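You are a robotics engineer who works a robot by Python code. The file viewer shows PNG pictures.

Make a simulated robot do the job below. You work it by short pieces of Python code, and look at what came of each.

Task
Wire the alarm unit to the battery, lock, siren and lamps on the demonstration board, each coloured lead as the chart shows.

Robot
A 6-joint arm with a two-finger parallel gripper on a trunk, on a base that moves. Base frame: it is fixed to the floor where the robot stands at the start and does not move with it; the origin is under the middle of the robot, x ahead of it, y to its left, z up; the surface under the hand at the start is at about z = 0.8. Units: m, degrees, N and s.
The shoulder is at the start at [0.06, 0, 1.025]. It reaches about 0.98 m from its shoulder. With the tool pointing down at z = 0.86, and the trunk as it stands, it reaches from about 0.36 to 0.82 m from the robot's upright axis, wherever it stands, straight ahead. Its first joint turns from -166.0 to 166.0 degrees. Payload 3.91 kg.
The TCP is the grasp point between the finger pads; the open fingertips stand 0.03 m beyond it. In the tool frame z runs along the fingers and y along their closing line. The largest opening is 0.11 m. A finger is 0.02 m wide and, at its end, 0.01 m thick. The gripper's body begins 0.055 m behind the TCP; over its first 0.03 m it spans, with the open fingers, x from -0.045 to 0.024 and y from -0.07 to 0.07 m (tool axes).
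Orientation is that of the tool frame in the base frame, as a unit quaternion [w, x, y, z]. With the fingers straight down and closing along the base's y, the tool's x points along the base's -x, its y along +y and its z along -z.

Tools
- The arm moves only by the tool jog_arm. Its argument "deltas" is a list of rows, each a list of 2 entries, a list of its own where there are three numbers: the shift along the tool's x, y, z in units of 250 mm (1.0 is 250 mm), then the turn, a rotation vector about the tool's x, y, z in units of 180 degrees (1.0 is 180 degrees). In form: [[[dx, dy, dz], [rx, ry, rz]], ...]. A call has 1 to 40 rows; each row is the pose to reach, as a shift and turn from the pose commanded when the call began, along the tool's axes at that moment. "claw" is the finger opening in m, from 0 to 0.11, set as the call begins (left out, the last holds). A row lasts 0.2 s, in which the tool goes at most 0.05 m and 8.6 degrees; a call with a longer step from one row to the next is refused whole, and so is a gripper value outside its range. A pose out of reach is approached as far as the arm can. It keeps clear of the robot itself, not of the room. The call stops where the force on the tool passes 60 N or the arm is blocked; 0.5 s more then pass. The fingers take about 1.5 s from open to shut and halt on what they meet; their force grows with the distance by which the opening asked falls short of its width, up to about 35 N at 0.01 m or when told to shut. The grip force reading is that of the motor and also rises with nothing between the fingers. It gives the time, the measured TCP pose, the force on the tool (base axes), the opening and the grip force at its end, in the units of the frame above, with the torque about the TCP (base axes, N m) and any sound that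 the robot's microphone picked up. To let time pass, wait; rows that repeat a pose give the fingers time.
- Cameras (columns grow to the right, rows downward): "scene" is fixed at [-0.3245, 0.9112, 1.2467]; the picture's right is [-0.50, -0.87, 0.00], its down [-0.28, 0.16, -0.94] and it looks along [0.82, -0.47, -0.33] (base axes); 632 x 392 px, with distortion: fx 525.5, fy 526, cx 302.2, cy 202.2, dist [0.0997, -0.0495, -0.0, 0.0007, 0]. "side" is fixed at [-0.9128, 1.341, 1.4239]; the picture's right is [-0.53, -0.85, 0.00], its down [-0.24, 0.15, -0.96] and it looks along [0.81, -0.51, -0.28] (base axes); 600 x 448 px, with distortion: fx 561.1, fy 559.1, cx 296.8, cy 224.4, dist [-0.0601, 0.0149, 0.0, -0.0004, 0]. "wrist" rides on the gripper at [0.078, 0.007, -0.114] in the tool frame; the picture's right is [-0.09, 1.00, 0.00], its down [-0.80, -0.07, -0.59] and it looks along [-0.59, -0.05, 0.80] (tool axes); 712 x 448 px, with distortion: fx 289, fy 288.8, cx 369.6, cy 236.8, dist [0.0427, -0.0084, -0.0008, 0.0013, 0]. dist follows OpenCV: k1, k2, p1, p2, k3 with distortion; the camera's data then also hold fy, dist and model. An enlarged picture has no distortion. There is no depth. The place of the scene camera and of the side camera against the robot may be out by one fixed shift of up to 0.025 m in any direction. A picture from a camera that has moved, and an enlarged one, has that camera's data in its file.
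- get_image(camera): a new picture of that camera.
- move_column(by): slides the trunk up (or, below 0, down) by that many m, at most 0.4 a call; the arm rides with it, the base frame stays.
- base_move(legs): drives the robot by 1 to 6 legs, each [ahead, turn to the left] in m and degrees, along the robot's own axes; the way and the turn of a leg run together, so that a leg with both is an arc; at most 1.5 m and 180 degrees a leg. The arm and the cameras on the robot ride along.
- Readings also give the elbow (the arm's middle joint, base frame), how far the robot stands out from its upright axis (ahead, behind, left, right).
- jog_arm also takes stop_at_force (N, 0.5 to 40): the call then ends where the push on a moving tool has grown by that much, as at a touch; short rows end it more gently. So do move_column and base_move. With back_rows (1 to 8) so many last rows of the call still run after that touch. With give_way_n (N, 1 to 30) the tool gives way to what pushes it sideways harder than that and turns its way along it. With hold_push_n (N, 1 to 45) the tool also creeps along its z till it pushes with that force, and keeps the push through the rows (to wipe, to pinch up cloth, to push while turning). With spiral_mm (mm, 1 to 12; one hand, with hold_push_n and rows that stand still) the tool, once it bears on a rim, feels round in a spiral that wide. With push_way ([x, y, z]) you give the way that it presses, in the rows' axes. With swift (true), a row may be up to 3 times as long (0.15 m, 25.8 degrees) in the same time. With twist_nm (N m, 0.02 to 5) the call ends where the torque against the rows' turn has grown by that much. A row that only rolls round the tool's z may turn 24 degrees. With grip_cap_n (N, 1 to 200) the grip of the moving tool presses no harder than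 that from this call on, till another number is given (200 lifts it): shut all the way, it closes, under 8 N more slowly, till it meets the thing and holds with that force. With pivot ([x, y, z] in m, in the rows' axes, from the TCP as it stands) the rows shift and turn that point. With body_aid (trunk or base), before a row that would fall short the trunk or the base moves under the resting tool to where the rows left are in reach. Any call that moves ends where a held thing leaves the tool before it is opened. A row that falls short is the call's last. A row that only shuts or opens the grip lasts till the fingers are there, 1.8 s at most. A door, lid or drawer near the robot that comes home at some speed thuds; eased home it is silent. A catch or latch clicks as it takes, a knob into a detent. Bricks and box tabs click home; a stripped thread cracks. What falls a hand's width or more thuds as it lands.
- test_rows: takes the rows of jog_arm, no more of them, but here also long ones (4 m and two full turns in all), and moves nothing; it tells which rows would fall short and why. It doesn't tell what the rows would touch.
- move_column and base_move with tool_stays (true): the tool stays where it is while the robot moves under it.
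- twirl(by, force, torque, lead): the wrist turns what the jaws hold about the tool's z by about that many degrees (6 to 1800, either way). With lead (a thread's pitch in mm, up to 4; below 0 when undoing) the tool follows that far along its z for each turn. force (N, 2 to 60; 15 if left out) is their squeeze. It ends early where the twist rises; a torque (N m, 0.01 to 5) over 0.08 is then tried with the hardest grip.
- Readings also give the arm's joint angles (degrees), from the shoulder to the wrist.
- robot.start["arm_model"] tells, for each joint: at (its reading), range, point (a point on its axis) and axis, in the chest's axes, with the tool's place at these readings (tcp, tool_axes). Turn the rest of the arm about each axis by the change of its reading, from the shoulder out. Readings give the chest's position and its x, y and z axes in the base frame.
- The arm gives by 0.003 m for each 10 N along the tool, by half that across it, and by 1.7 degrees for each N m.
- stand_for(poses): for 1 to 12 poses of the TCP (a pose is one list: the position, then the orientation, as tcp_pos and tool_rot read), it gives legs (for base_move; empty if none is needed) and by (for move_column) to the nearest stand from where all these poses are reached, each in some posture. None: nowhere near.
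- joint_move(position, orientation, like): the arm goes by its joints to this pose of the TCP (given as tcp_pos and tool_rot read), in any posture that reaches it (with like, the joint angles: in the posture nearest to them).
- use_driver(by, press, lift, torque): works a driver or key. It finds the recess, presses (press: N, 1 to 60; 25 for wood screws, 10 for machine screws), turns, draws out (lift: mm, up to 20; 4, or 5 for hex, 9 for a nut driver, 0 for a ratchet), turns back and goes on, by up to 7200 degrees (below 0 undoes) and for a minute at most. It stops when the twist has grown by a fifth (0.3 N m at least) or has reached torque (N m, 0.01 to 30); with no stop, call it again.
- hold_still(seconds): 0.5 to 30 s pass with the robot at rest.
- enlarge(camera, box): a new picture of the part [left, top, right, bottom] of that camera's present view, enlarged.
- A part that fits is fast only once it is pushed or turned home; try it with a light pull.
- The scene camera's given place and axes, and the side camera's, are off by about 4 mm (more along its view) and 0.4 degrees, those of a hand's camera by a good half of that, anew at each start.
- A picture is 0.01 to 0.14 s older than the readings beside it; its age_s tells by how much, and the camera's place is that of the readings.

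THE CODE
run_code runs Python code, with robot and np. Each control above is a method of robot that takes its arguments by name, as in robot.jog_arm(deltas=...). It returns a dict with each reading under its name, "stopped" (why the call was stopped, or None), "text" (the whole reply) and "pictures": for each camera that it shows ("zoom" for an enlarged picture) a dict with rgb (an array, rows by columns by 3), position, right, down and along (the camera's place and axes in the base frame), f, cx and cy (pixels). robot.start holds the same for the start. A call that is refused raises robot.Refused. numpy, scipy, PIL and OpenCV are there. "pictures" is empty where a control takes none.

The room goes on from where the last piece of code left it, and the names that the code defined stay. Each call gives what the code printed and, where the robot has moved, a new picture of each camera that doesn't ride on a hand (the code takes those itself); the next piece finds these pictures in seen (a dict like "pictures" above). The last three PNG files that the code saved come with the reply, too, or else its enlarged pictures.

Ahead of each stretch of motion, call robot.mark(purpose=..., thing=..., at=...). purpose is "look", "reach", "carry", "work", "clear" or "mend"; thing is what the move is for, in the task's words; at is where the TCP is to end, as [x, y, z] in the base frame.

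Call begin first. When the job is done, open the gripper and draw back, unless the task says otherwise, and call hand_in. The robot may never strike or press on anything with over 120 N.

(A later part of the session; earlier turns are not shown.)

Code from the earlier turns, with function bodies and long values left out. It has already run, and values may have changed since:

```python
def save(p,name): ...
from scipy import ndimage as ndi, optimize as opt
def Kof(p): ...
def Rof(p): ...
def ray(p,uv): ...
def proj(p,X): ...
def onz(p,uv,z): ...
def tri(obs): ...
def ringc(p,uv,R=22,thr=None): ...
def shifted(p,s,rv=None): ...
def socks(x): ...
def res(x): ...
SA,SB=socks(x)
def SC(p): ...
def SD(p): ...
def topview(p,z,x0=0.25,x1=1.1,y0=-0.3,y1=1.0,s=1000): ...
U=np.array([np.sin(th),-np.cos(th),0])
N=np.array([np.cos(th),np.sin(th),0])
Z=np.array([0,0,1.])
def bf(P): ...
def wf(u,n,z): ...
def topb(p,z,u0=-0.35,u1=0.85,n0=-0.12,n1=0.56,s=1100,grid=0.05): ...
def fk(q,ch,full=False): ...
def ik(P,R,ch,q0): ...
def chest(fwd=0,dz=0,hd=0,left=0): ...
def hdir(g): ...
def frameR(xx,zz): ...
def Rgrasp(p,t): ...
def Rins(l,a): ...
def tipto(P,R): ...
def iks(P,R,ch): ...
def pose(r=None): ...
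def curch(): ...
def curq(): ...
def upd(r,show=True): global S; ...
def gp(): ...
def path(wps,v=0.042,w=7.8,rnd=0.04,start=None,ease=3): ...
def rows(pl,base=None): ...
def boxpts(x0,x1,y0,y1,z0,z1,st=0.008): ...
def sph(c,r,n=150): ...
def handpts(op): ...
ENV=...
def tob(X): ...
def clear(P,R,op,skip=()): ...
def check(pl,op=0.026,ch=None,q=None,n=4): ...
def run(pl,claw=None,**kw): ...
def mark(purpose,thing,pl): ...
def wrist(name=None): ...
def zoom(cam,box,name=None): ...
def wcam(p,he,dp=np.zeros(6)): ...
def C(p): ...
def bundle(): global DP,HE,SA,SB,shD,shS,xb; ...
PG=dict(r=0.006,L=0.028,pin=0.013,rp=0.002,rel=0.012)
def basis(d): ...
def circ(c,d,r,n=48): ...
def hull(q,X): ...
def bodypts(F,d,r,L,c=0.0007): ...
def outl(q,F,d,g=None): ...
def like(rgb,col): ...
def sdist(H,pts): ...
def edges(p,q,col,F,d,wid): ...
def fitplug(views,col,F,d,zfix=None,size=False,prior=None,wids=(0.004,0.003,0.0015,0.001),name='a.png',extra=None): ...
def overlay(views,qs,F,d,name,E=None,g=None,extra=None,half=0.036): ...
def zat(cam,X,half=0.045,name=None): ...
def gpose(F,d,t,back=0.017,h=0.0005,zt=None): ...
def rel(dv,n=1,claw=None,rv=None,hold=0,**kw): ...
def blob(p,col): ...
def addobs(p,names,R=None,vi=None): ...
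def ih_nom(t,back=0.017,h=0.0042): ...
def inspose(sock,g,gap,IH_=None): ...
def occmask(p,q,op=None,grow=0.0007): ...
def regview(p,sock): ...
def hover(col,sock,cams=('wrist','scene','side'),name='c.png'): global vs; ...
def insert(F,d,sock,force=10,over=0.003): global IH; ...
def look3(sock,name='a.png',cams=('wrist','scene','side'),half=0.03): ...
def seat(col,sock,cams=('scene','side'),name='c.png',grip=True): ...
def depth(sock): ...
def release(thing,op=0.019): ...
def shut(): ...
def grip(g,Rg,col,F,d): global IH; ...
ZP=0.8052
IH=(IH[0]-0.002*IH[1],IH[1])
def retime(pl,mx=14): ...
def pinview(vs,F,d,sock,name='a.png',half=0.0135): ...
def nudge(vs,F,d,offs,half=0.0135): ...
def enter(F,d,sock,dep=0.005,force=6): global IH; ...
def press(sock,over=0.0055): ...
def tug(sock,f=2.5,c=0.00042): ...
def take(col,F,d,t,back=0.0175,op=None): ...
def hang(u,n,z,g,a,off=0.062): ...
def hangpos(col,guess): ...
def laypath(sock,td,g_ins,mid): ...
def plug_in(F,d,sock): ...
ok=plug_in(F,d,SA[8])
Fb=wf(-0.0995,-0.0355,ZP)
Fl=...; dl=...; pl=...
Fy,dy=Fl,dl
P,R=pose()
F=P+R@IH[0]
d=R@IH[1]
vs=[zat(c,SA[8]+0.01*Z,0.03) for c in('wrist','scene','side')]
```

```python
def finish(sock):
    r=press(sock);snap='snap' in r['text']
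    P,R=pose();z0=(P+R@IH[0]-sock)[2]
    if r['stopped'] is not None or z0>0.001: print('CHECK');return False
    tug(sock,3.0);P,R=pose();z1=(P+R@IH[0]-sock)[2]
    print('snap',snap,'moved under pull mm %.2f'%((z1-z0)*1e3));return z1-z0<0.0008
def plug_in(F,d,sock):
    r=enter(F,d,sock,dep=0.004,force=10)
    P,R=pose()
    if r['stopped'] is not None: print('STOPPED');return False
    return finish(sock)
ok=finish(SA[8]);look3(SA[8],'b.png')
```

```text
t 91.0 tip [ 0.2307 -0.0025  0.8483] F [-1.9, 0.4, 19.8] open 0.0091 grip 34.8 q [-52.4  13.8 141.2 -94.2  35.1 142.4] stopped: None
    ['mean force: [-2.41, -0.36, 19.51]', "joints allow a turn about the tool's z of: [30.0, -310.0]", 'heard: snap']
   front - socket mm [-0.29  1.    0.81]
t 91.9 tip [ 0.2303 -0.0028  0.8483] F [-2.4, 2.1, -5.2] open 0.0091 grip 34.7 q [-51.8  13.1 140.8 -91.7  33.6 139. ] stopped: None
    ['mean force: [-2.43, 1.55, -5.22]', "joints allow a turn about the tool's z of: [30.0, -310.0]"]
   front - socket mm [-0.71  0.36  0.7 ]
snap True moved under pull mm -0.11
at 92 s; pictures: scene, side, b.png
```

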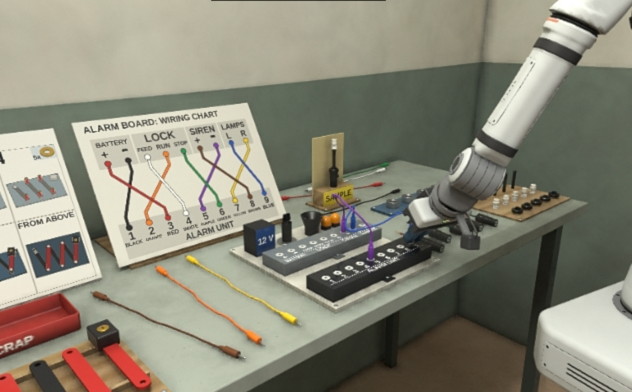

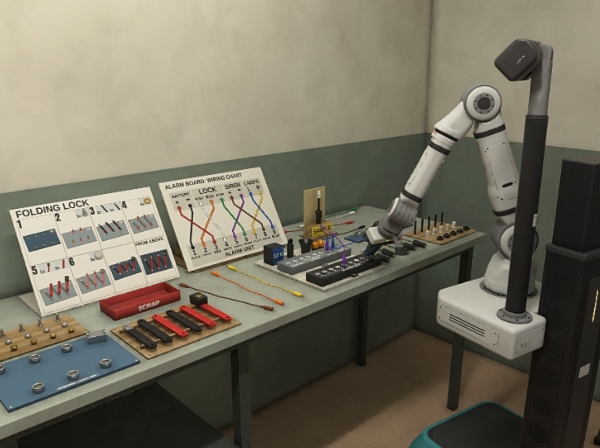

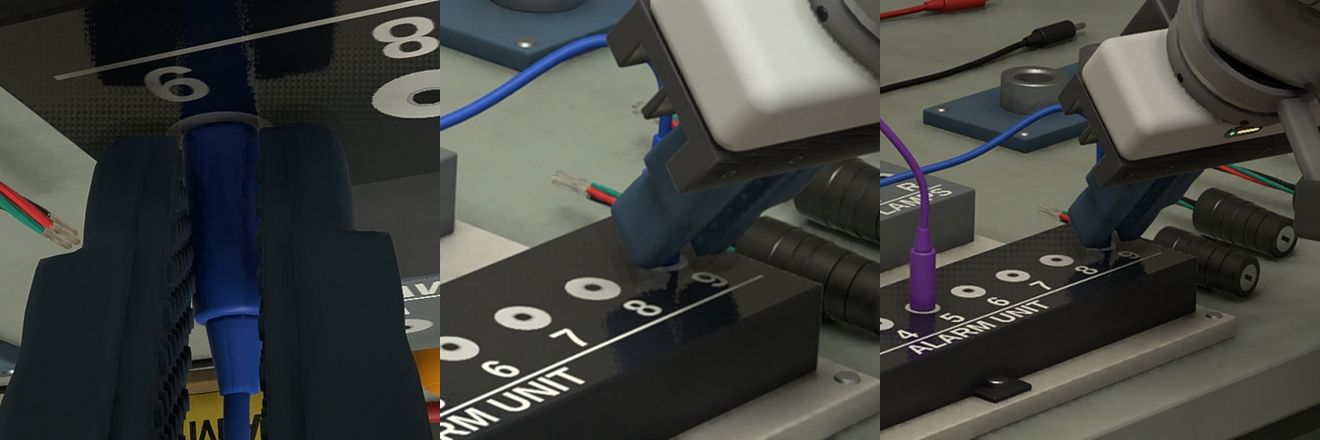

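```python
Fl,dl=Fy,dy
release('blue lead',0.018);THING='yellow lead'
g0,R0=gp();g,Rg=gpose(Fl,dl,48)
pl=retime(path([(g0-0.035*R0[:,2]+0.003*Z,R0),(wf(0.12,-0.07,0.90),Rins(hdir(172),25)),(wf(-0.02,-0.065,0.90),Rins(hdir(180),0)),(g+0.06*Z+0.01*U,Rgrasp(dl,38)),(g+0.03*Z,Rg)],rnd=0.04));pl+=[pl[-1]]
check(pl,0.022);mark('reach','yellow lead',pl)
r=run(pl,claw=0.022)
seat('blue',SA[8],name='b.png',grip=False)
vs=[zat('wrist',Fl,0.04)]
Fl,dl=fitplug(vs,'yellow',Fl,dl,zfix=ZP,name='c.png')
_=zoom('scene',[260,170,460,310],'a.png')
```

```text
t 93.1 tip [ 0.2303 -0.0027  0.8482] F [-0.4, -0.9, -0.5] open 0.0184 grip 0.0 q [-51.8  13.2 140.8 -91.8  33.7 139.1] stopped: None
    ['mean force: [-0.23, -0.26, 0.1]', "joints allow a turn about the tool's z of: [30.0, -310.0]"]
19 rows; ik err 0.0000 qmin [-63.   6.  41. -92.  34.  39.] qmax [-52.  67. 141.  31. 109. 139.] maxstep [ 3.  8. 10. 12.  9. 13.] margin 6
   clear [(('fing', 'blkA'), 0.014), (('fing', 'table'), 0.03), (('body', 'blkB'), 0.0357), (('fing', 'board'), 0.041)]
t 97.1 tip [-0.0988 -0.0207  0.8418] F [0.9, 0.1, 0.5] open 0.0222 grip 0.1 q [-53.7  67.1  40.7  30.7 108.8  41.8] stopped: None
    ["joints allow a turn about the tool's z of: [130.0, -210.0]"]
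   off aim mm [ 1.5 -0.1  2.5] deg 0.51
blue front [0.2326 0.0017 0.8359] dir [-0.006 -0.02  -1.   ] r,L 0.0051 0.0263 n [70, 70] rms 0.41
gap mm -0.05
yellow front [-0.0997 -0.0366  0.8052] dir [ 0.01 -1.   -0.  ] r,L 0.0051 0.0263 n [71] rms 0.96
at 97 s; pictures: scene, side, b.png, c.png, a.png
```

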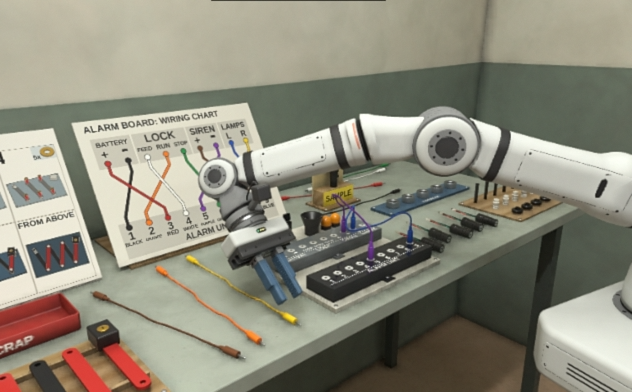

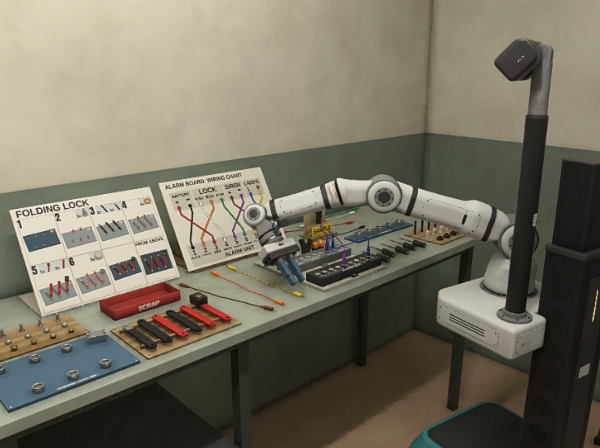

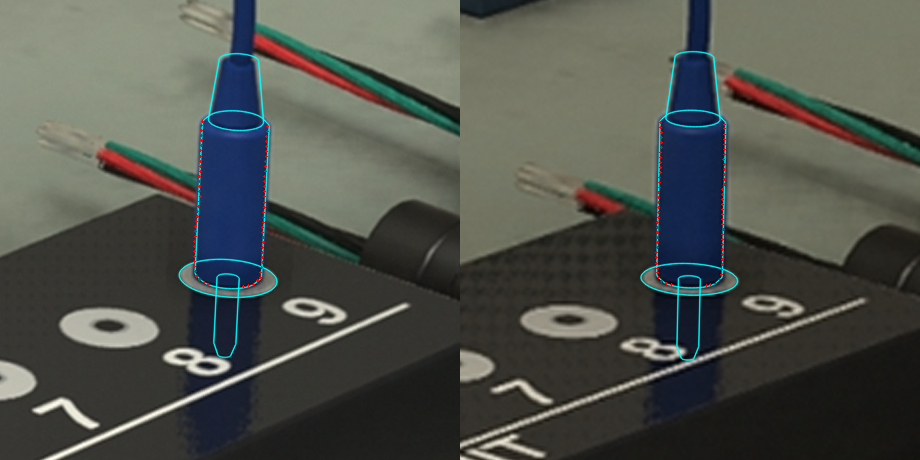

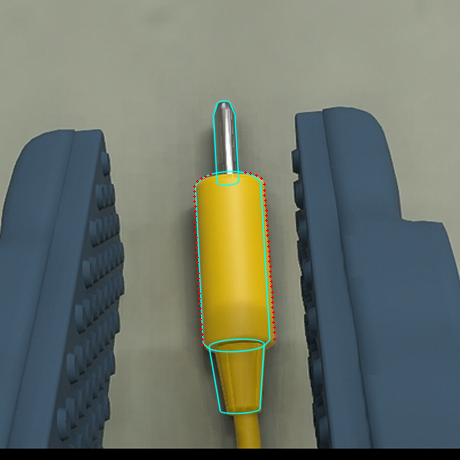

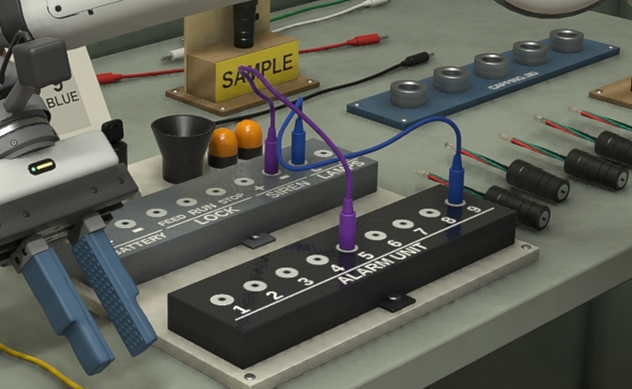

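```python
def sizefit(views,col,F,d,name='b.png'):
    d=np.array(d,float);qs=[C(v) for v in views];F=F.copy()
    for wid in (0.002,0.001):
        E=[edges(p,q,col,F,d,wid) for p,q in zip(views,qs)];a=np.cross(d,Z)
        def un(y):
            dd=d+y[2]*a;r=PG['r']+y[3];return np.array([F[0]+y[0],F[1]+y[1],0.8001+r]),dd/np.linalg.norm(dd),r,PG['L']+y[4]
        def res(y):
            f,dd,r,L=un(y);o=[]
            for (e,sc),q in zip(E,qs):
                z=sdist(hull(q,bodypts(f,dd,r,L)),e)/sc/0.0003;o+=list(np.sign(z)*np.sqrt(np.log1p(z*z)))
            return np.r_[o,y[3:]/0.002]
        f=opt.least_squares(res,np.zeros(5),x_scale=[1e-3,1e-3,.03,1e-3,1e-3]);F,d,PG['r'],PG['L']=un(f.x)
    print(col,'front',bf(F),'dir',np.round([d@U,d@N],3),'r,L %.4f %.4f'%(PG['r'],PG['L']),'rms %.2f'%np.sqrt((f.fun**2).mean()))
    overlay(views,qs,F,d,name,[e for e,s in E]);return F,d
Fl,dl=sizefit(vs,'yellow',Fl,dl)
take('yellow',Fl,dl,48)
g0,R0=gp()
pl=retime(path([(g0+0.04*Z+0.002*N,R0),(wf(-0.10,-0.03,0.97),Rgrasp(-N,20)),(wf(-0.095,-0.06,1.11),Rins(hdir(-170),12)),hang(-0.03,-0.05,1.19,-155,15),hang(0.25,-0.05,1.19,-90,10),hang(0.40,0.05,1.18,-50,0),hang(0.455,0.15,1.12,-35,0)],ease=7,rnd=0.09))
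q=check(pl,0.01)
```

```text
yellow front [-0.0999 -0.0362  0.8056] dir [ 0.016 -1.   ] r,L 0.0055 0.0266 rms 0.16
5 rows; ik err 0.0000 qmin [-54.  67.  41.  31. 106.  40.] qmax [-54.  69.  42.  31. 109.  42.] maxstep [0. 1. 1. 0. 1. 1.] margin 6
   clear [(('fing', 'table'), 0.0011), (('body', 'blkB'), 0.0205), (('body', 'board'), 0.0233)]
t 98.2 tip [-0.0985 -0.023   0.8095] F [-0.9, -0.1, -0.8] open 0.0222 grip 0.0 q [-53.7  68.7  42.6  30.9 105.7  40.2] stopped: None
    ["joints allow a turn about the tool's z of: [130.0, -210.0]"]
   off aim mm [ 0.4 -1.7 -0.9] deg 0.43
   correct mm [-0.5  1.6  0.4]
t 99.0 tip [-0.1    -0.0234  0.8098] F [-0.4, -0.3, -0.6] open 0.0096 grip 35.0 q [-53.8  68.9  42.1  31.  105.8  40.5] stopped: None
    ['mean force: [-0.02, 0.1, -0.2]', "joints allow a turn about the tool's z of: [130.0, -210.0]"]
   corner z 0.8004 in hand (array([0.0056, 0.    , 0.0393]), array([0.6735, 0.    , 0.7392]))
37 rows; ik err 0.0000 qmin [ -70.   -8.   42.   -9.   80. -153.] qmax [ -3.  69.  95.  31. 106.  49.] maxstep [ 6.  6.  5.  6.  4. 14.] margin 9
   clear [(('fing', 'table'), 0.0063), (('body', 'blkB'), 0.0228), (('body', 'board'), 0.0292), (('body', 'blkA'), 0.0335)]
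at 99 s; pictures: scene, side, b.png, c.png
```

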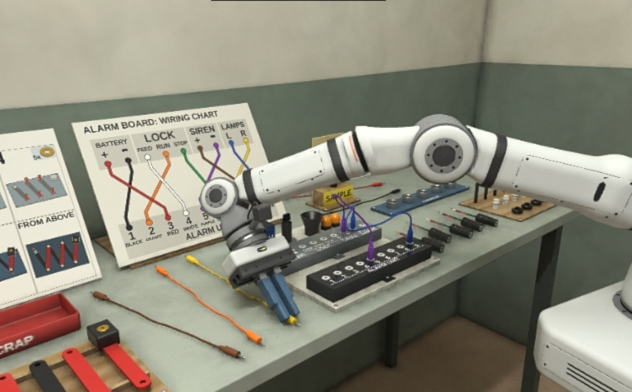

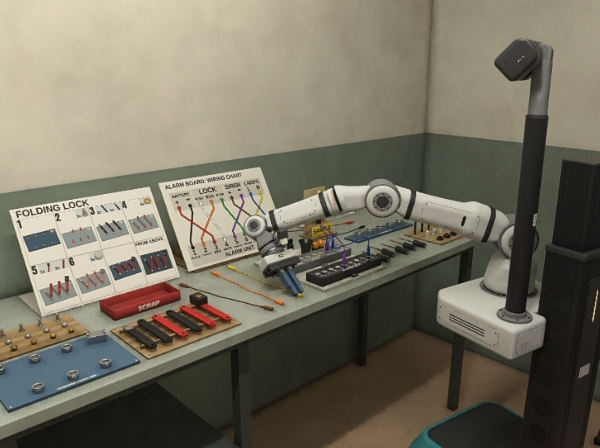

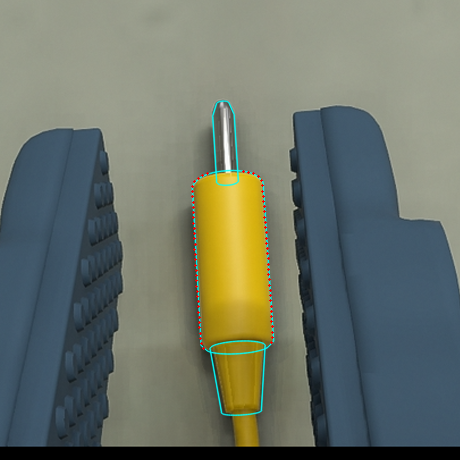

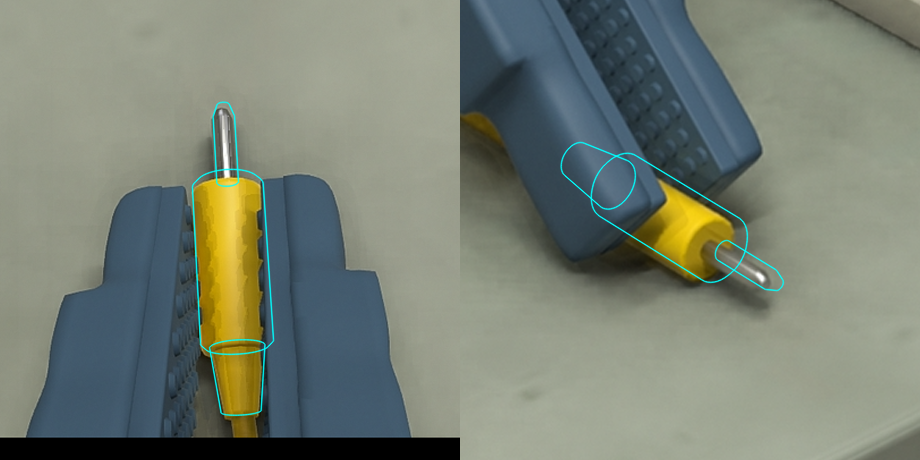

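```python
IH=(IH[0]-0.0012*IH[1],IH[1]);PG.update(r=0.0053,L=0.0265)
mark('carry','yellow lead',pl);r=run(pl)
g0,R0=gp()
pl=laypath(SB[8],wf(0.463,0.152,0),-14,wf(0.36,0.19,0.985));pl+=[pl[-1]]
check(pl,0.01)
cl=min(min(c for c,a,b in clear(P,R,0.01)) for P,R in pl)
if cl>0.012 and r['stopped'] is None:
    mark('carry','yellow lead',pl);r=run(pl)
    _=zoom('scene',[280,150,480,275],'b.png')
    F,d=hover('yellow',SB[8]);pinview(vs,F,d,SB[8])
```

```text
t 106.8 tip [0.4895 0.2066 1.1197] F [-0.7, -0.5, -0.7] open 0.0096 grip 34.7 q [  -3.1   33.3   49.7    0.    97.5 -153.5] stopped: None
    ["joints allow a turn about the tool's z of: [320.0, -10.0]"]
   off aim mm [ 5.7  2.2 -0.3] deg 0.63
23 rows; ik err 0.0000 qmin [ -22.   31.   50.    0.   85. -158.] qmax [  -2.   54.   67.   17.  105. -153.] maxstep [2. 4. 4. 2. 4. 1.] margin 10
   clear [(('flange', 'sampleP'), 0.0207), (('cam', 'sampleP'), 0.0228), (('fing', 'blkB'), 0.0237), (('fing', 'lamps'), 0.0457)]
t 111.5 tip [0.2319 0.137  0.866 ] F [-0.5, 0.7, 0.1] open 0.0096 grip 35.6 q [ -22.    54.3   60.2   17.2  104.2 -156.6] stopped: None
    ["joints allow a turn about the tool's z of: [320.0, -10.0]"]
   off aim mm [ 0.8  1.6 -2.5] deg 0.44
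wrist ring not registered None; scene ring not registered None; side ring shift mm [-0.9  0. ] area 0.99; 
yellow front [0.2325 0.1341 0.8547] dir [-0.001  0.012 -1.   ] r,L 0.0053 0.0265 n [4, 15, 14] rms 0.58
tip - socket (u,n,z) mm [0.13 2.55 5.71] tilt 0.7 in hand [0.0057 0.0013 0.0372] [ 0.6774 -0.0007  0.7356]
px per mm 17.0
at 112 s; pictures: scene, side, b.png, c.png, a.png
```

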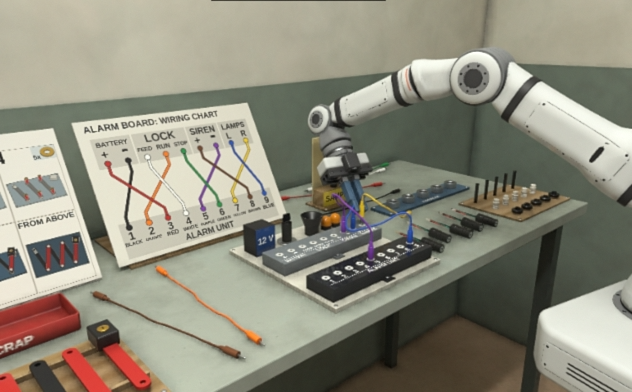

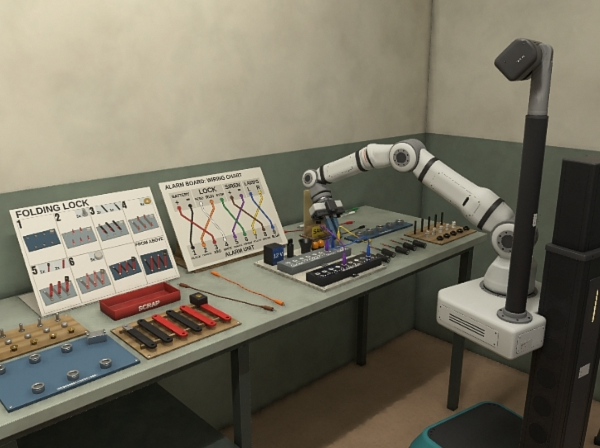

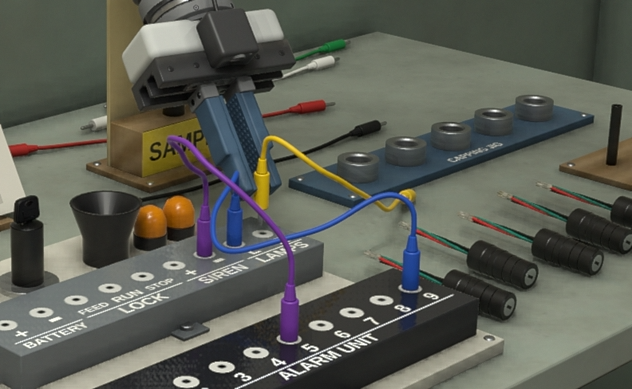

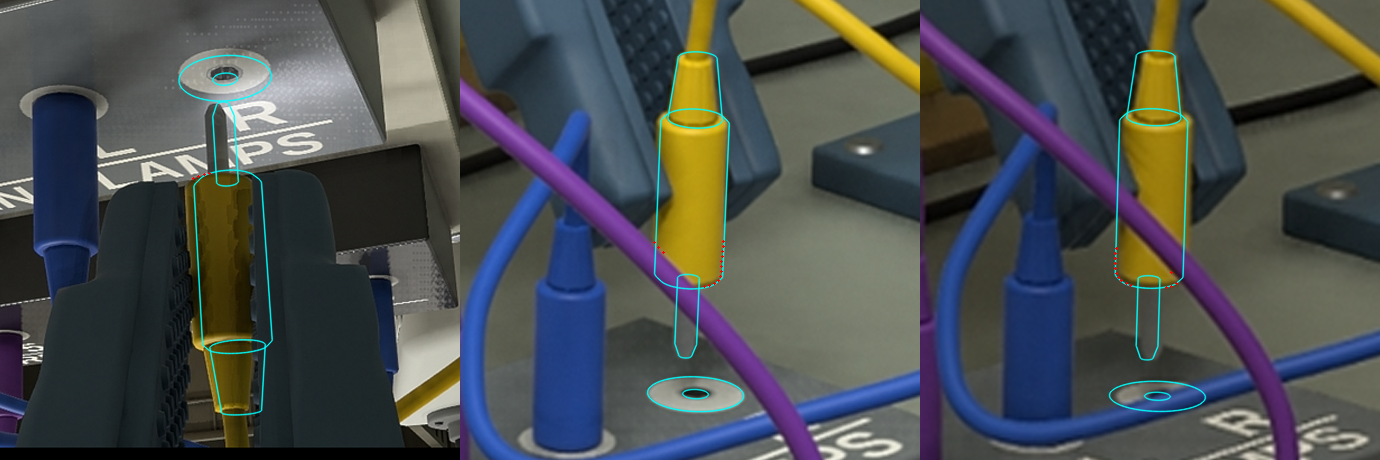

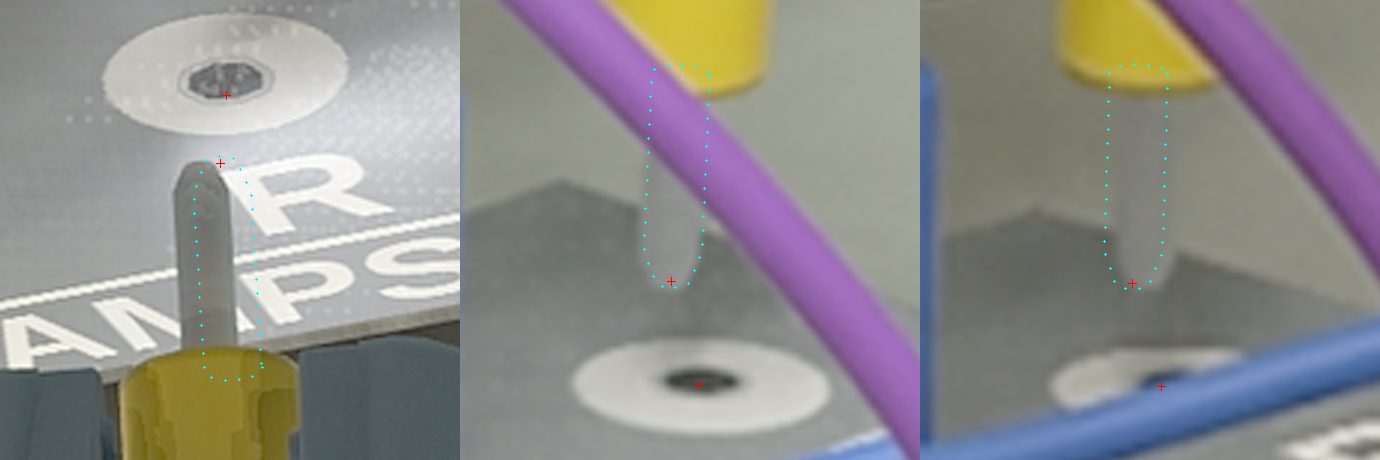

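```python
F=nudge(vs,F,d,[(-19,25),(-4,1),None])
ok=plug_in(F,d,SB[8]);look3(SB[8],'c.png')
G=wf(0.43,0.15,ZP)
v1=zat('scene',G,0.05,'a.png');v2=zat('side',G,0.05,'b.png')
print(bf(onz(C(v1),blob(v1,'yellow'),0.805)),bf(onz(C(v2),blob(v2,'yellow'),0.805)))
```

```text
tip - socket [-1.44  1.43  6.4 ]
t 112.9 tip [0.2337 0.1354 0.8576] F [0.1, 0.6, 1.5] open 0.0096 grip 35.3 q [ -21.9   54.5   61.1   17.1  103.  -157.1] stopped: None
    ["joints allow a turn about the tool's z of: [330.0, -10.0]"]
   front - socket mm [ 0.42 -0.32 10.98]
t 114.2 tip [0.2341 0.1349 0.847 ] F [-0.9, 0.8, 14.3] open 0.0096 grip 35.3 q [ -21.8   55.8   60.8   17.2  102.6 -157.4] stopped: None
    ['mean force: [-0.52, 0.47, 14.52]', "joints allow a turn about the tool's z of: [330.0, -10.0]", 'heard: snap']
   front - socket mm [ 0.72 -0.9   0.44]
t 115.1 tip [0.2342 0.1346 0.8472] F [0.4, 3.1, -4.8] open 0.0096 grip 34.5 q [ -21.9   54.9   62.    17.   101.6 -157.5] stopped: None
    ['mean force: [0.47, 2.3, -3.48]', "joints allow a turn about the tool's z of: [330.0, -10.0]"]
   front - socket mm [ 0.88 -1.03  0.54]
snap True moved under pull mm 0.10
[0.3463 0.2359 0.805 ] [0.3271 0.2097 0.805 ]
at 115 s; pictures: scene, side, c.png, a.png, b.png
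```

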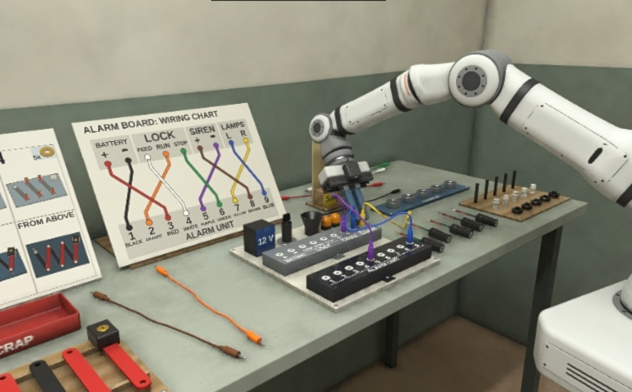

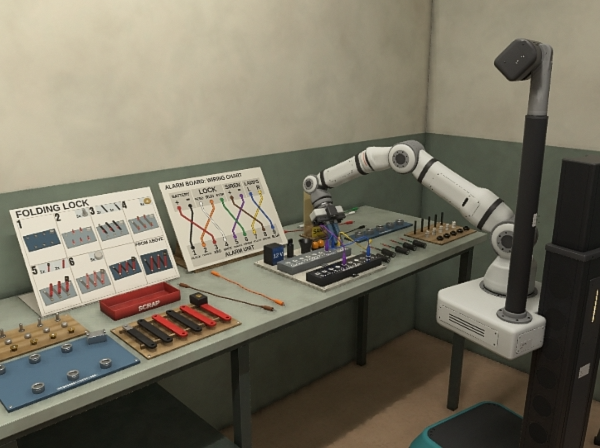

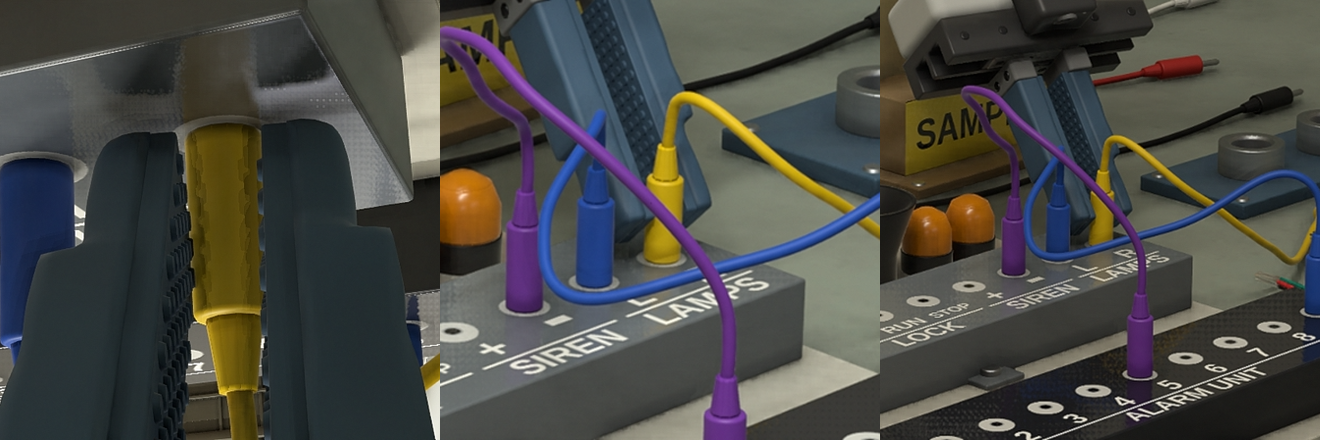

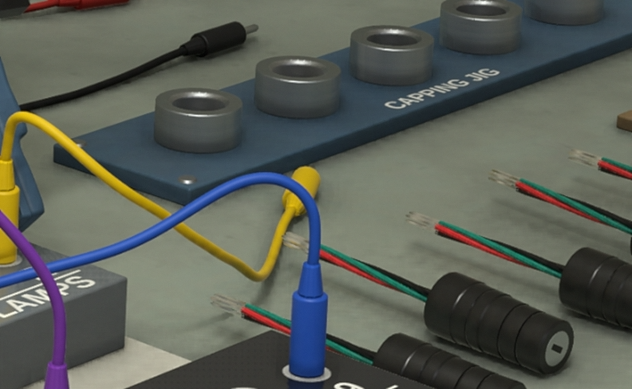

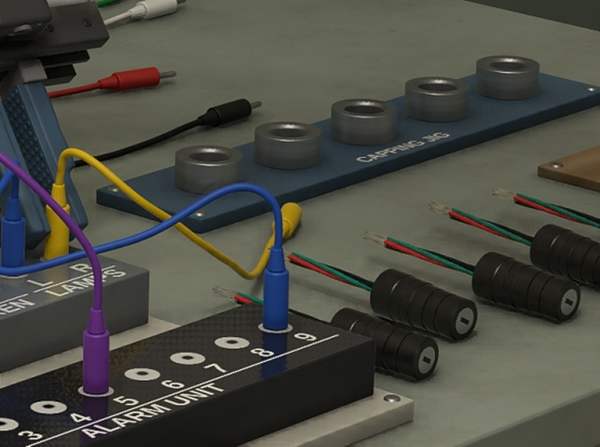

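```python
c0=onz(C(v1),(302,190),ZP);print(bf(c0))
Fl,dl=fitplug([v1,v2],'yellow',c0+0.013*hdir(-62),hdir(-62),zfix=ZP,name='b.png')
g,Rg=gpose(Fl,dl,46)
print([(round(float(d),4),a,b) for d,a,b in sorted(clear(tipto(g,Rg),Rg,0.018))[:6]])
```

```text
[0.4292 0.1569 0.8052]
yellow front [0.4416 0.1646 0.8052] dir [0.872 0.489 0.002] r,L 0.0053 0.0265 n [44, 54] rms 0.95
[(0.0, 'fing', 'table'), (0.003, 'fing', 'jig'), (0.0111, 'body', 'pig'), (0.0183, 'fing', 'rings'), (0.0339, 'body', 'table'), (0.0487, 'body', 'blkB')]
at 115 s; pictures: b.png
```

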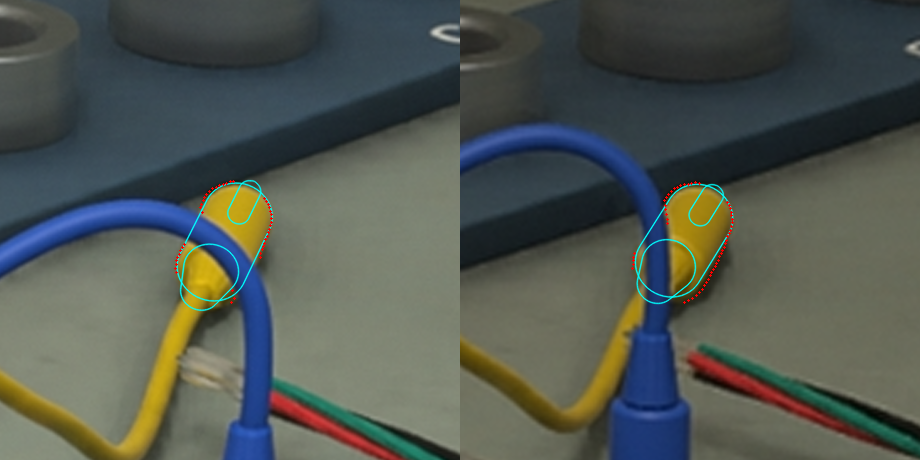

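```python
release('yellow lead',0.018)
g0,R0=gp()
pl=retime(path([(g0-0.025*R0[:,2]+0.01*Z,R0),(wf(0.26,0.17,0.935),Rins(hdir(-24),12)),(g+0.10*Z-0.02*U,Rgrasp(dl,30)),(g+0.025*Z,Rg)],rnd=0.035));pl+=[pl[-1]]*2
check(pl,0.018)
mark('reach','yellow lead',pl)
r=run(pl)
seat('yellow',SB[8],name='b.png',grip=False)
vs=[zat('wrist',Fl-0.01*dl,0.06,'a.png')]
Fl,dl=fitplug(vs,'yellow',Fl,dl,zfix=ZP,name='c.png')
```

```text
t 116.8 tip [0.234 0.135 0.847] F [0.5, -0.1, -1.0] open 0.0178 grip 0.1 q [ -21.9   55.1   61.7   17.   101.7 -157.4] stopped: None
    ['mean force: [-0.1, -0.09, -0.82]', "joints allow a turn about the tool's z of: [330.0, -10.0]"]
19 rows; ik err 0.0000 qmin [ -25.   24.   58.  -70.   46. -157.] qmax [-21.  55. 112.  17. 104. -50.] maxstep [ 1.  5.  5. 10.  7. 13.] margin 11
   clear [(('cam', 'sampleP'), 0.0083), (('flange', 'sampleP'), 0.0109), (('fing', 'blkB'), 0.0138), (('fing', 'jig'), 0.0175)]
t 120.7 tip [0.4301 0.1587 0.8354] F [-0.4, -0.9, -0.2] open 0.0178 grip 0.1 q [-25.1  32.  112.1 -70.3  47.8 -50.1] stopped: None
    ['mean force: [0.04, 0.05, 0.07]', "joints allow a turn about the tool's z of: [220.0, -120.0]"]
   off aim mm [-0.3  0.9  1.1] deg 0.64
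yellow front [0.2323 0.1316 0.8356] dir [-0.018  0.005 -1.   ] r,L 0.0053 0.0265 n [57, 57] rms 0.76
gap mm -0.33
yellow front [0.4395 0.1621 0.8052] dir [ 0.867  0.498 -0.   ] r,L 0.0053 0.0265 n [71] rms 0.89
at 121 s; pictures: scene, side, b.png, a.png, c.png
```

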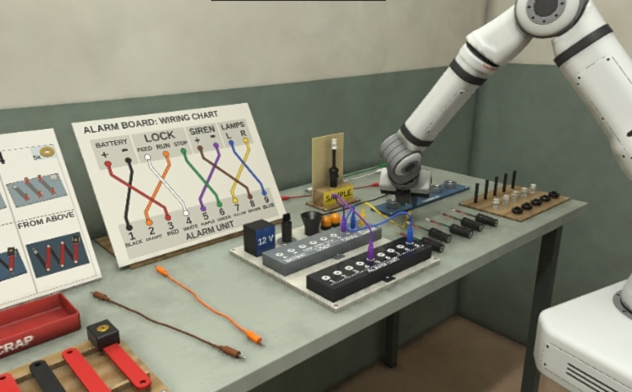

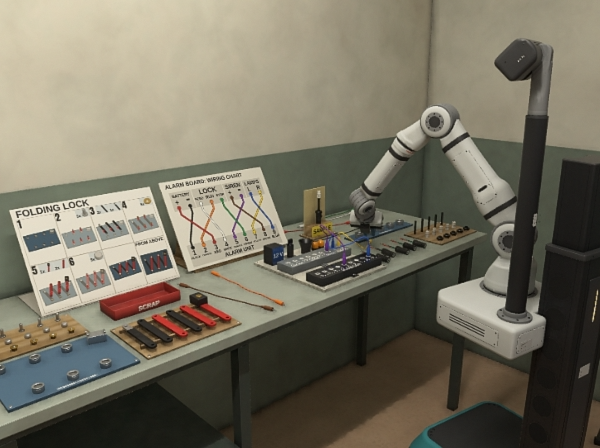

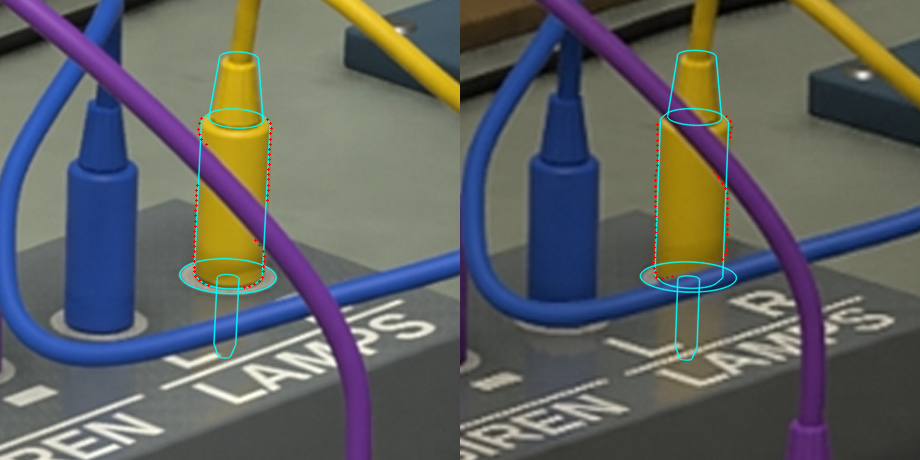

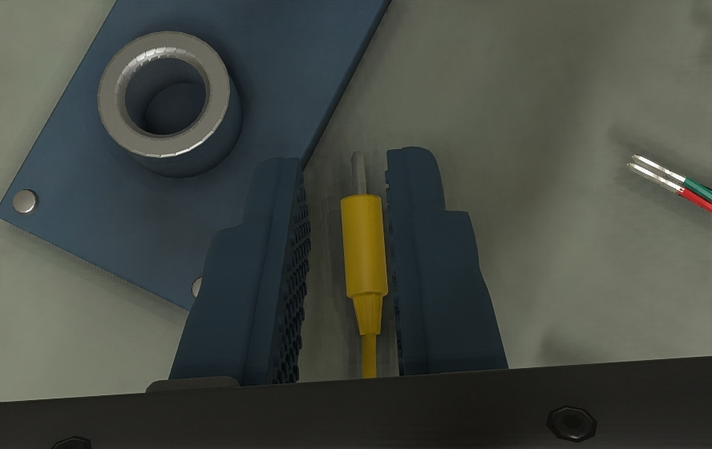

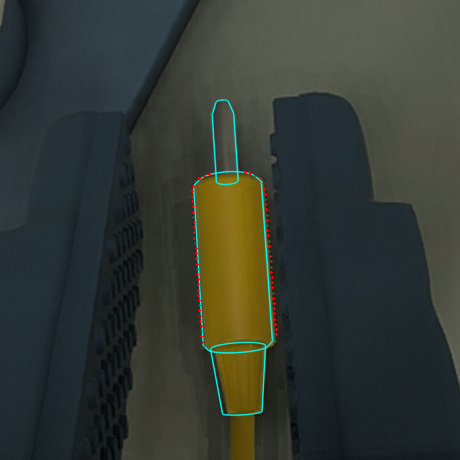

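```python
q=C(vs[0]);E1=onz(q,(302,163),0.808);E2=onz(q,(390,0),0.808);print(bf(E1),bf(E2),bf(onz(q,(191,311),0.808)))
ENV['jig']=(.39,.75,min(bf(E1)[1],bf(E2)[1]),.255,.8,.809)
g,Rg=gpose(Fl,dl,46,back=0.018)
cl=sorted(clear(tipto(g,Rg),Rg,0.0178));print([(round(float(d),4),a,b) for d,a,b in cl[:4]])
if cl[1][0]>0.003:
    take('yellow',Fl,dl,46,back=0.018)
    g0,R0=gp();gh,Rh=inspose(SA[6],175,0.008)
    pl=retime(path([(g0+0.03*Z-0.004*dl,R0),(g0+0.075*Z-0.03*U,Rgrasp(dl,40)),(wf(0.34,0.08,0.95),Rgrasp(hdir(-105),20)),(wf(0.25,-0.02,0.97),Rins(hdir(-170),10)),(gh+0.05*Z-0.02*N,Rins(hdir(178),38)),(gh+0.01*Z,Rh),(gh,Rh)],v=0.03,rnd=0.03));pl+=[pl[-1]]
    check(pl,0.01)
    print([round(float(np.linalg.norm(P+0.027*R[:,2]-SB[8]-0.036*Z)),3) for P,R in pl])
```

```text
[0.4409 0.1798 0.808 ] [0.4934 0.1792 0.808 ] [0.3927 0.1877 0.808 ]
[(0.0, 'fing', 'table'), (0.0048, 'fing', 'jig'), (0.0089, 'body', 'pig'), (0.0215, 'fing', 'rings')]
5 rows; ik err 0.0000 qmin [-25.  32. 112. -73.  46. -50.] qmax [-25.  34. 113. -70.  48. -45.] maxstep [0. 1. 1. 1. 1. 2.] margin 34
   clear [(('fing', 'table'), 0.0011), (('fing', 'jig'), 0.0055), (('body', 'pig'), 0.0099)]
t 121.9 tip [0.429  0.156  0.8112] F [0.6, -0.4, -0.3] open 0.0178 grip 0.0 q [-25.2  34.4 112.9 -72.3  46.6 -46.6] stopped: None
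    ["joints allow a turn about the tool's z of: [220.0, -120.0]"]
   off aim mm [ 0.9 -0.7  1. ] deg 0.73
   correct mm [-0.6  0.9 -1.5]
t 122.7 tip [0.4277 0.156  0.8105] F [0.7, -0.2, -0.2] open 0.0097 grip 34.6 q [-25.3  34.4 113.  -72.5  46.2 -46. ] stopped: None
    ['mean force: [-0.23, 0.15, 0.43]', "joints allow a turn about the tool's z of: [210.0, -120.0]"]
   corner z 0.8012 in hand (array([0.0056, 0.    , 0.0402]), array([0.7011, 0.    , 0.7131]))
32 rows; ik err 0.0000 qmin [-57.  -2.  99. -93.  28. -65.] qmax [-25.  34. 138.  -3.  72. 135.] maxstep [ 4.  4.  4. 11.  7. 13.] margin 9
   clear [(('fing', 'table'), 0.0109), (('fing', 'jig'), 0.0127), (('body', 'pig'), 0.0202), (('fing', 'rings'), 0.0251)]
[0.202, 0.195, 0.179, 0.165, 0.156, 0.149, 0.144, 0.141, 0.141, 0.142, 0.141, 0.141, 0.143, 0.146, 0.15, 0.156, 0.162, 0.17, 0.178, 0.176, 0.174, 0.172, 0.171, 0.171, 0.17, 0.17, 0.171, 0.164, 0.158, 0.15, 0.148, 0.148]
at 123 s; pictures: scene, side, c.png
```

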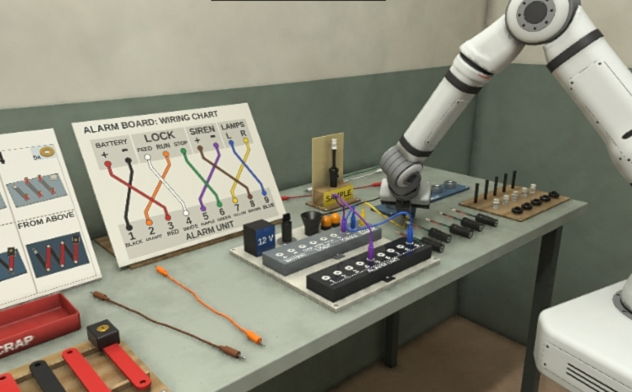

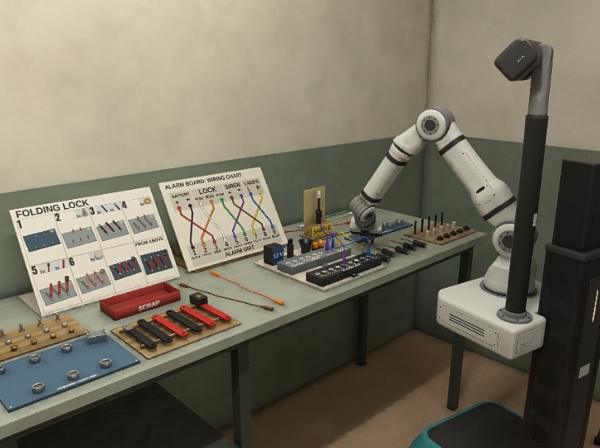

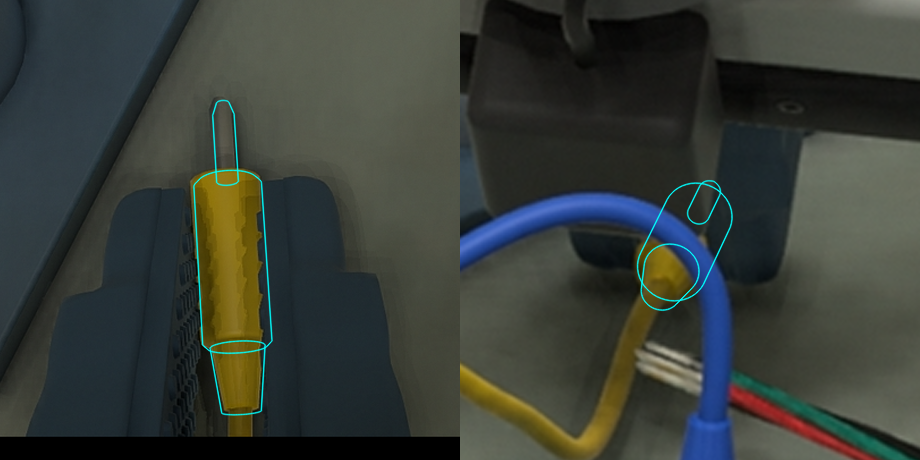

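```python
def addplug(n):
    X=bf((SA if n[0]=='A' else SB)[int(n[1])-1]);ENV[n]=(X[0]-.0053,X[0]+.0053,X[1]-.0053,X[1]+.0053,.836,.88)
for n in('B7','B8','B9','A5','A9'): addplug(n)
def safe(pl,op,m=0.004,ign=(('fing','table'),)):
    q=check(pl,op,n=6);c=min(min(c for c,a,b in clear(P,R,op) if (a,b) not in ign) for P,R in pl)
    if c<m: print('NOT SAFE',c)
    return c>=m
if safe(pl,0.01):
    mark('carry','yellow lead',pl);r=run(pl)
    _=zoom('scene',[280,150,480,290],'b.png')
    F,d=hover('yellow',SA[6]);pinview(vs,F,d,SA[6])
```

```text
32 rows; ik err 0.0000 qmin [-57.  -2.  99. -93.  28. -65.] qmax [-25.  34. 138.  -3.  72. 135.] maxstep [ 4.  4.  4. 11.  7. 13.] margin 9
   clear [(('fing', 'table'), 0.0109), (('fing', 'jig'), 0.0127), (('body', 'pig'), 0.0202), (('fing', 'rings'), 0.0251), (('fing', 'blkA'), 0.0251), (('fing', 'A5'), 0.0346)]
t 129.3 tip [ 0.174  -0.004   0.8689] F [0.2, -0.1, 0.3] open 0.0097 grip 35.5 q [-57.3  12.2 138.7 -94.6  33.2 136.3] stopped: None
    ["joints allow a turn about the tool's z of: [30.0, -300.0]"]
   off aim mm [-0.3 -0.2 -1.4] deg 0.66
wrist ring shift mm [0.4 0.4] area 0.96; scene ring shift mm [-0.2  0.1] area 0.97; side ring shift mm [-0.1 -0. ] area 0.98; 
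yellow front [0.1751 0.0001 0.8551] dir [ 0.002 -0.024 -1.   ] r,L 0.0053 0.0265 n [9, 5, 7] rms 0.32
tip - socket (u,n,z) mm [ 0.67 -1.66  6.14] tilt 1.4 in hand [ 0.0068 -0.0007  0.0398] [ 0.7209 -0.0011  0.693 ]
px per mm 17.0
at 129 s; pictures: scene, side, b.png, c.png, a.png
```

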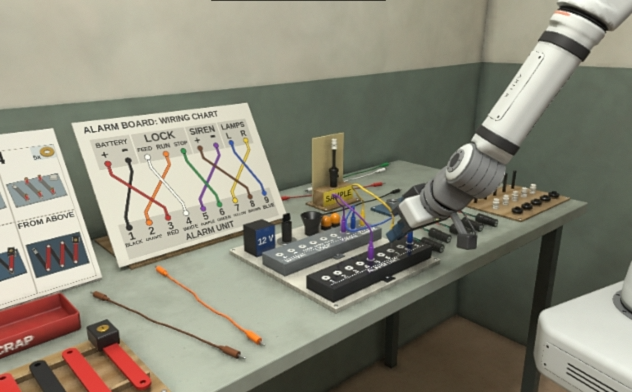

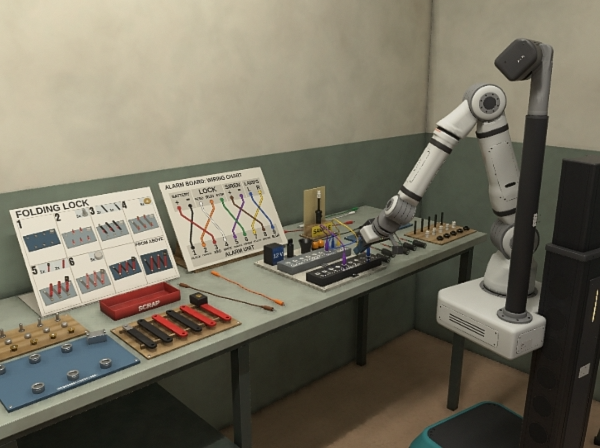

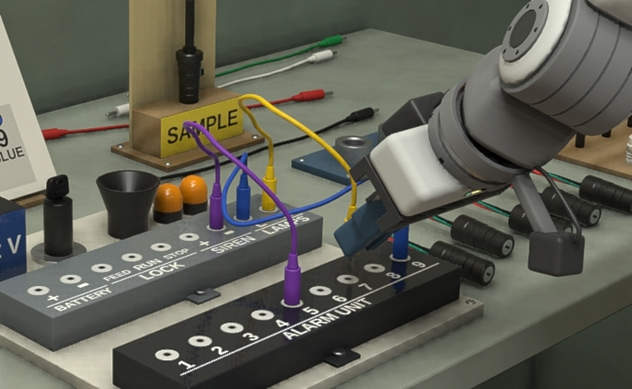

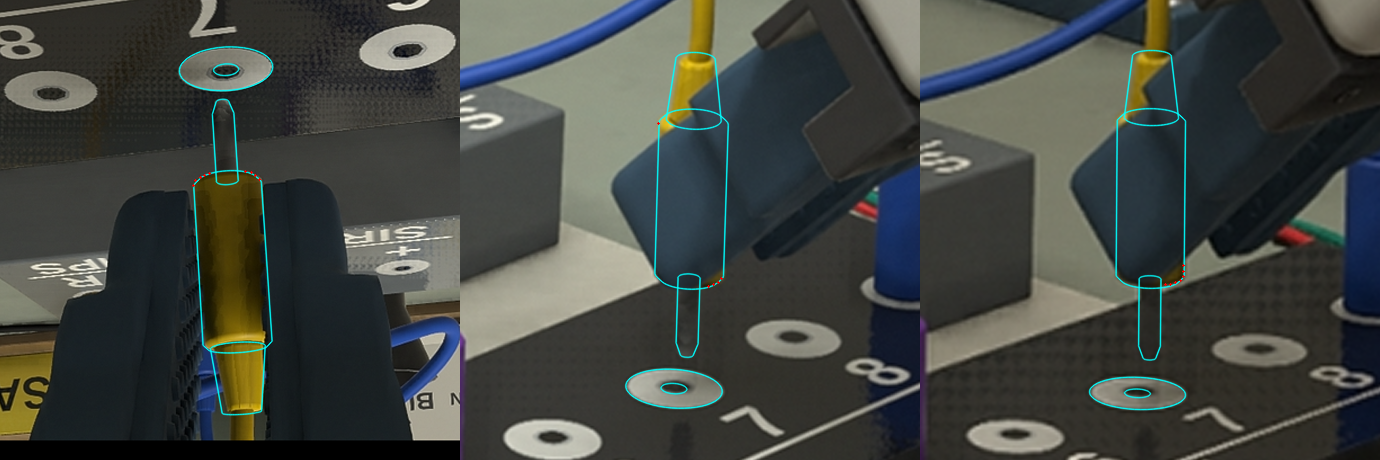

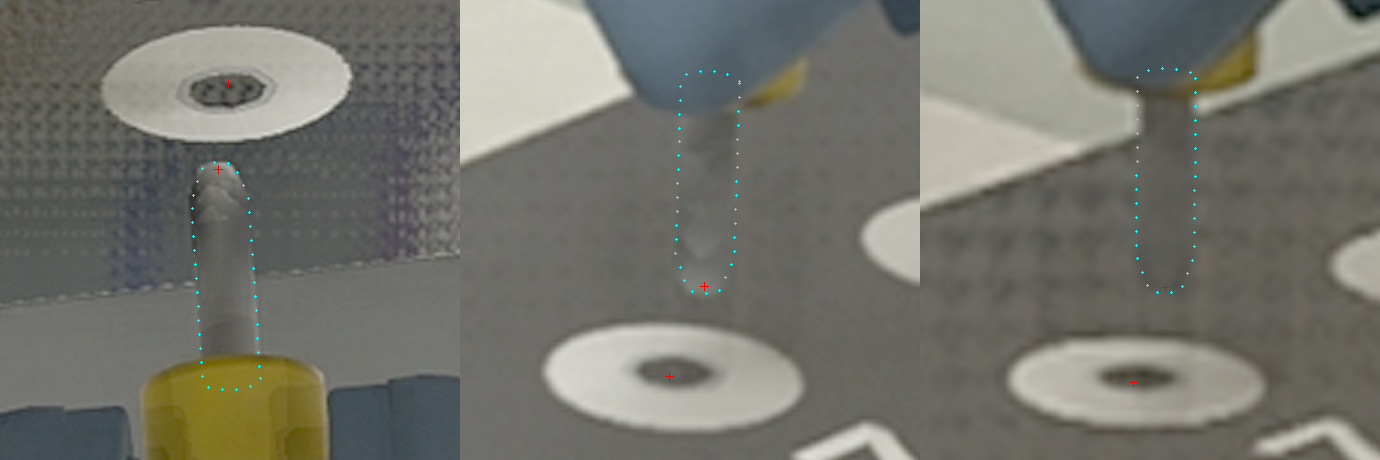

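```python
F=nudge(vs,F,d,[(-1,0),(-4,0),(-3,None)])
ok=plug_in(F,d,SA[6]);look3(SA[6],'c.png')
PG.update(r=0.0052,L=0.0264)
v1=zoom('scene',[60,265,260,385],'a.png');v2=zoom('side',[150,250,290,345],'b.png')
```

```text
tip - socket [ 0.77 -1.32  6.  ]
t 130.5 tip [ 0.174  -0.0035  0.8581] F [-0.1, -1.0, 3.6] open 0.0097 grip 34.6 q [-57.3  13.9 138.8 -97.3  33.5 139.5] stopped: None
    ["joints allow a turn about the tool's z of: [30.0, -310.0]"]
   front - socket mm [ 0.73 -0.52  8.13]
t 131.9 tip [ 0.1728 -0.0039  0.8494] F [1.2, -0.9, 7.7] open 0.0097 grip 34.5 q [ -57.4   15.3  139.2 -100.3   34.1  143.2] stopped: None
    ['mean force: [0.62, -0.85, 8.15]', "joints allow a turn about the tool's z of: [30.0, -310.0]", 'heard: snap']
   front - socket mm [-0.52 -0.76 -0.5 ]
t 132.8 tip [ 0.1724 -0.0027  0.8491] F [-0.5, -0.7, -5.7] open 0.0097 grip 35.2 q [-57.1  15.  138.9 -98.9  33.2 141.4] stopped: None
    ['mean force: [-0.41, 0.25, -5.25]', "joints allow a turn about the tool's z of: [30.0, -310.0]"]
   front - socket mm [-0.85  0.18 -0.81]
snap True moved under pull mm -0.32
at 133 s; pictures: scene, side, c.png, a.png, b.png
```

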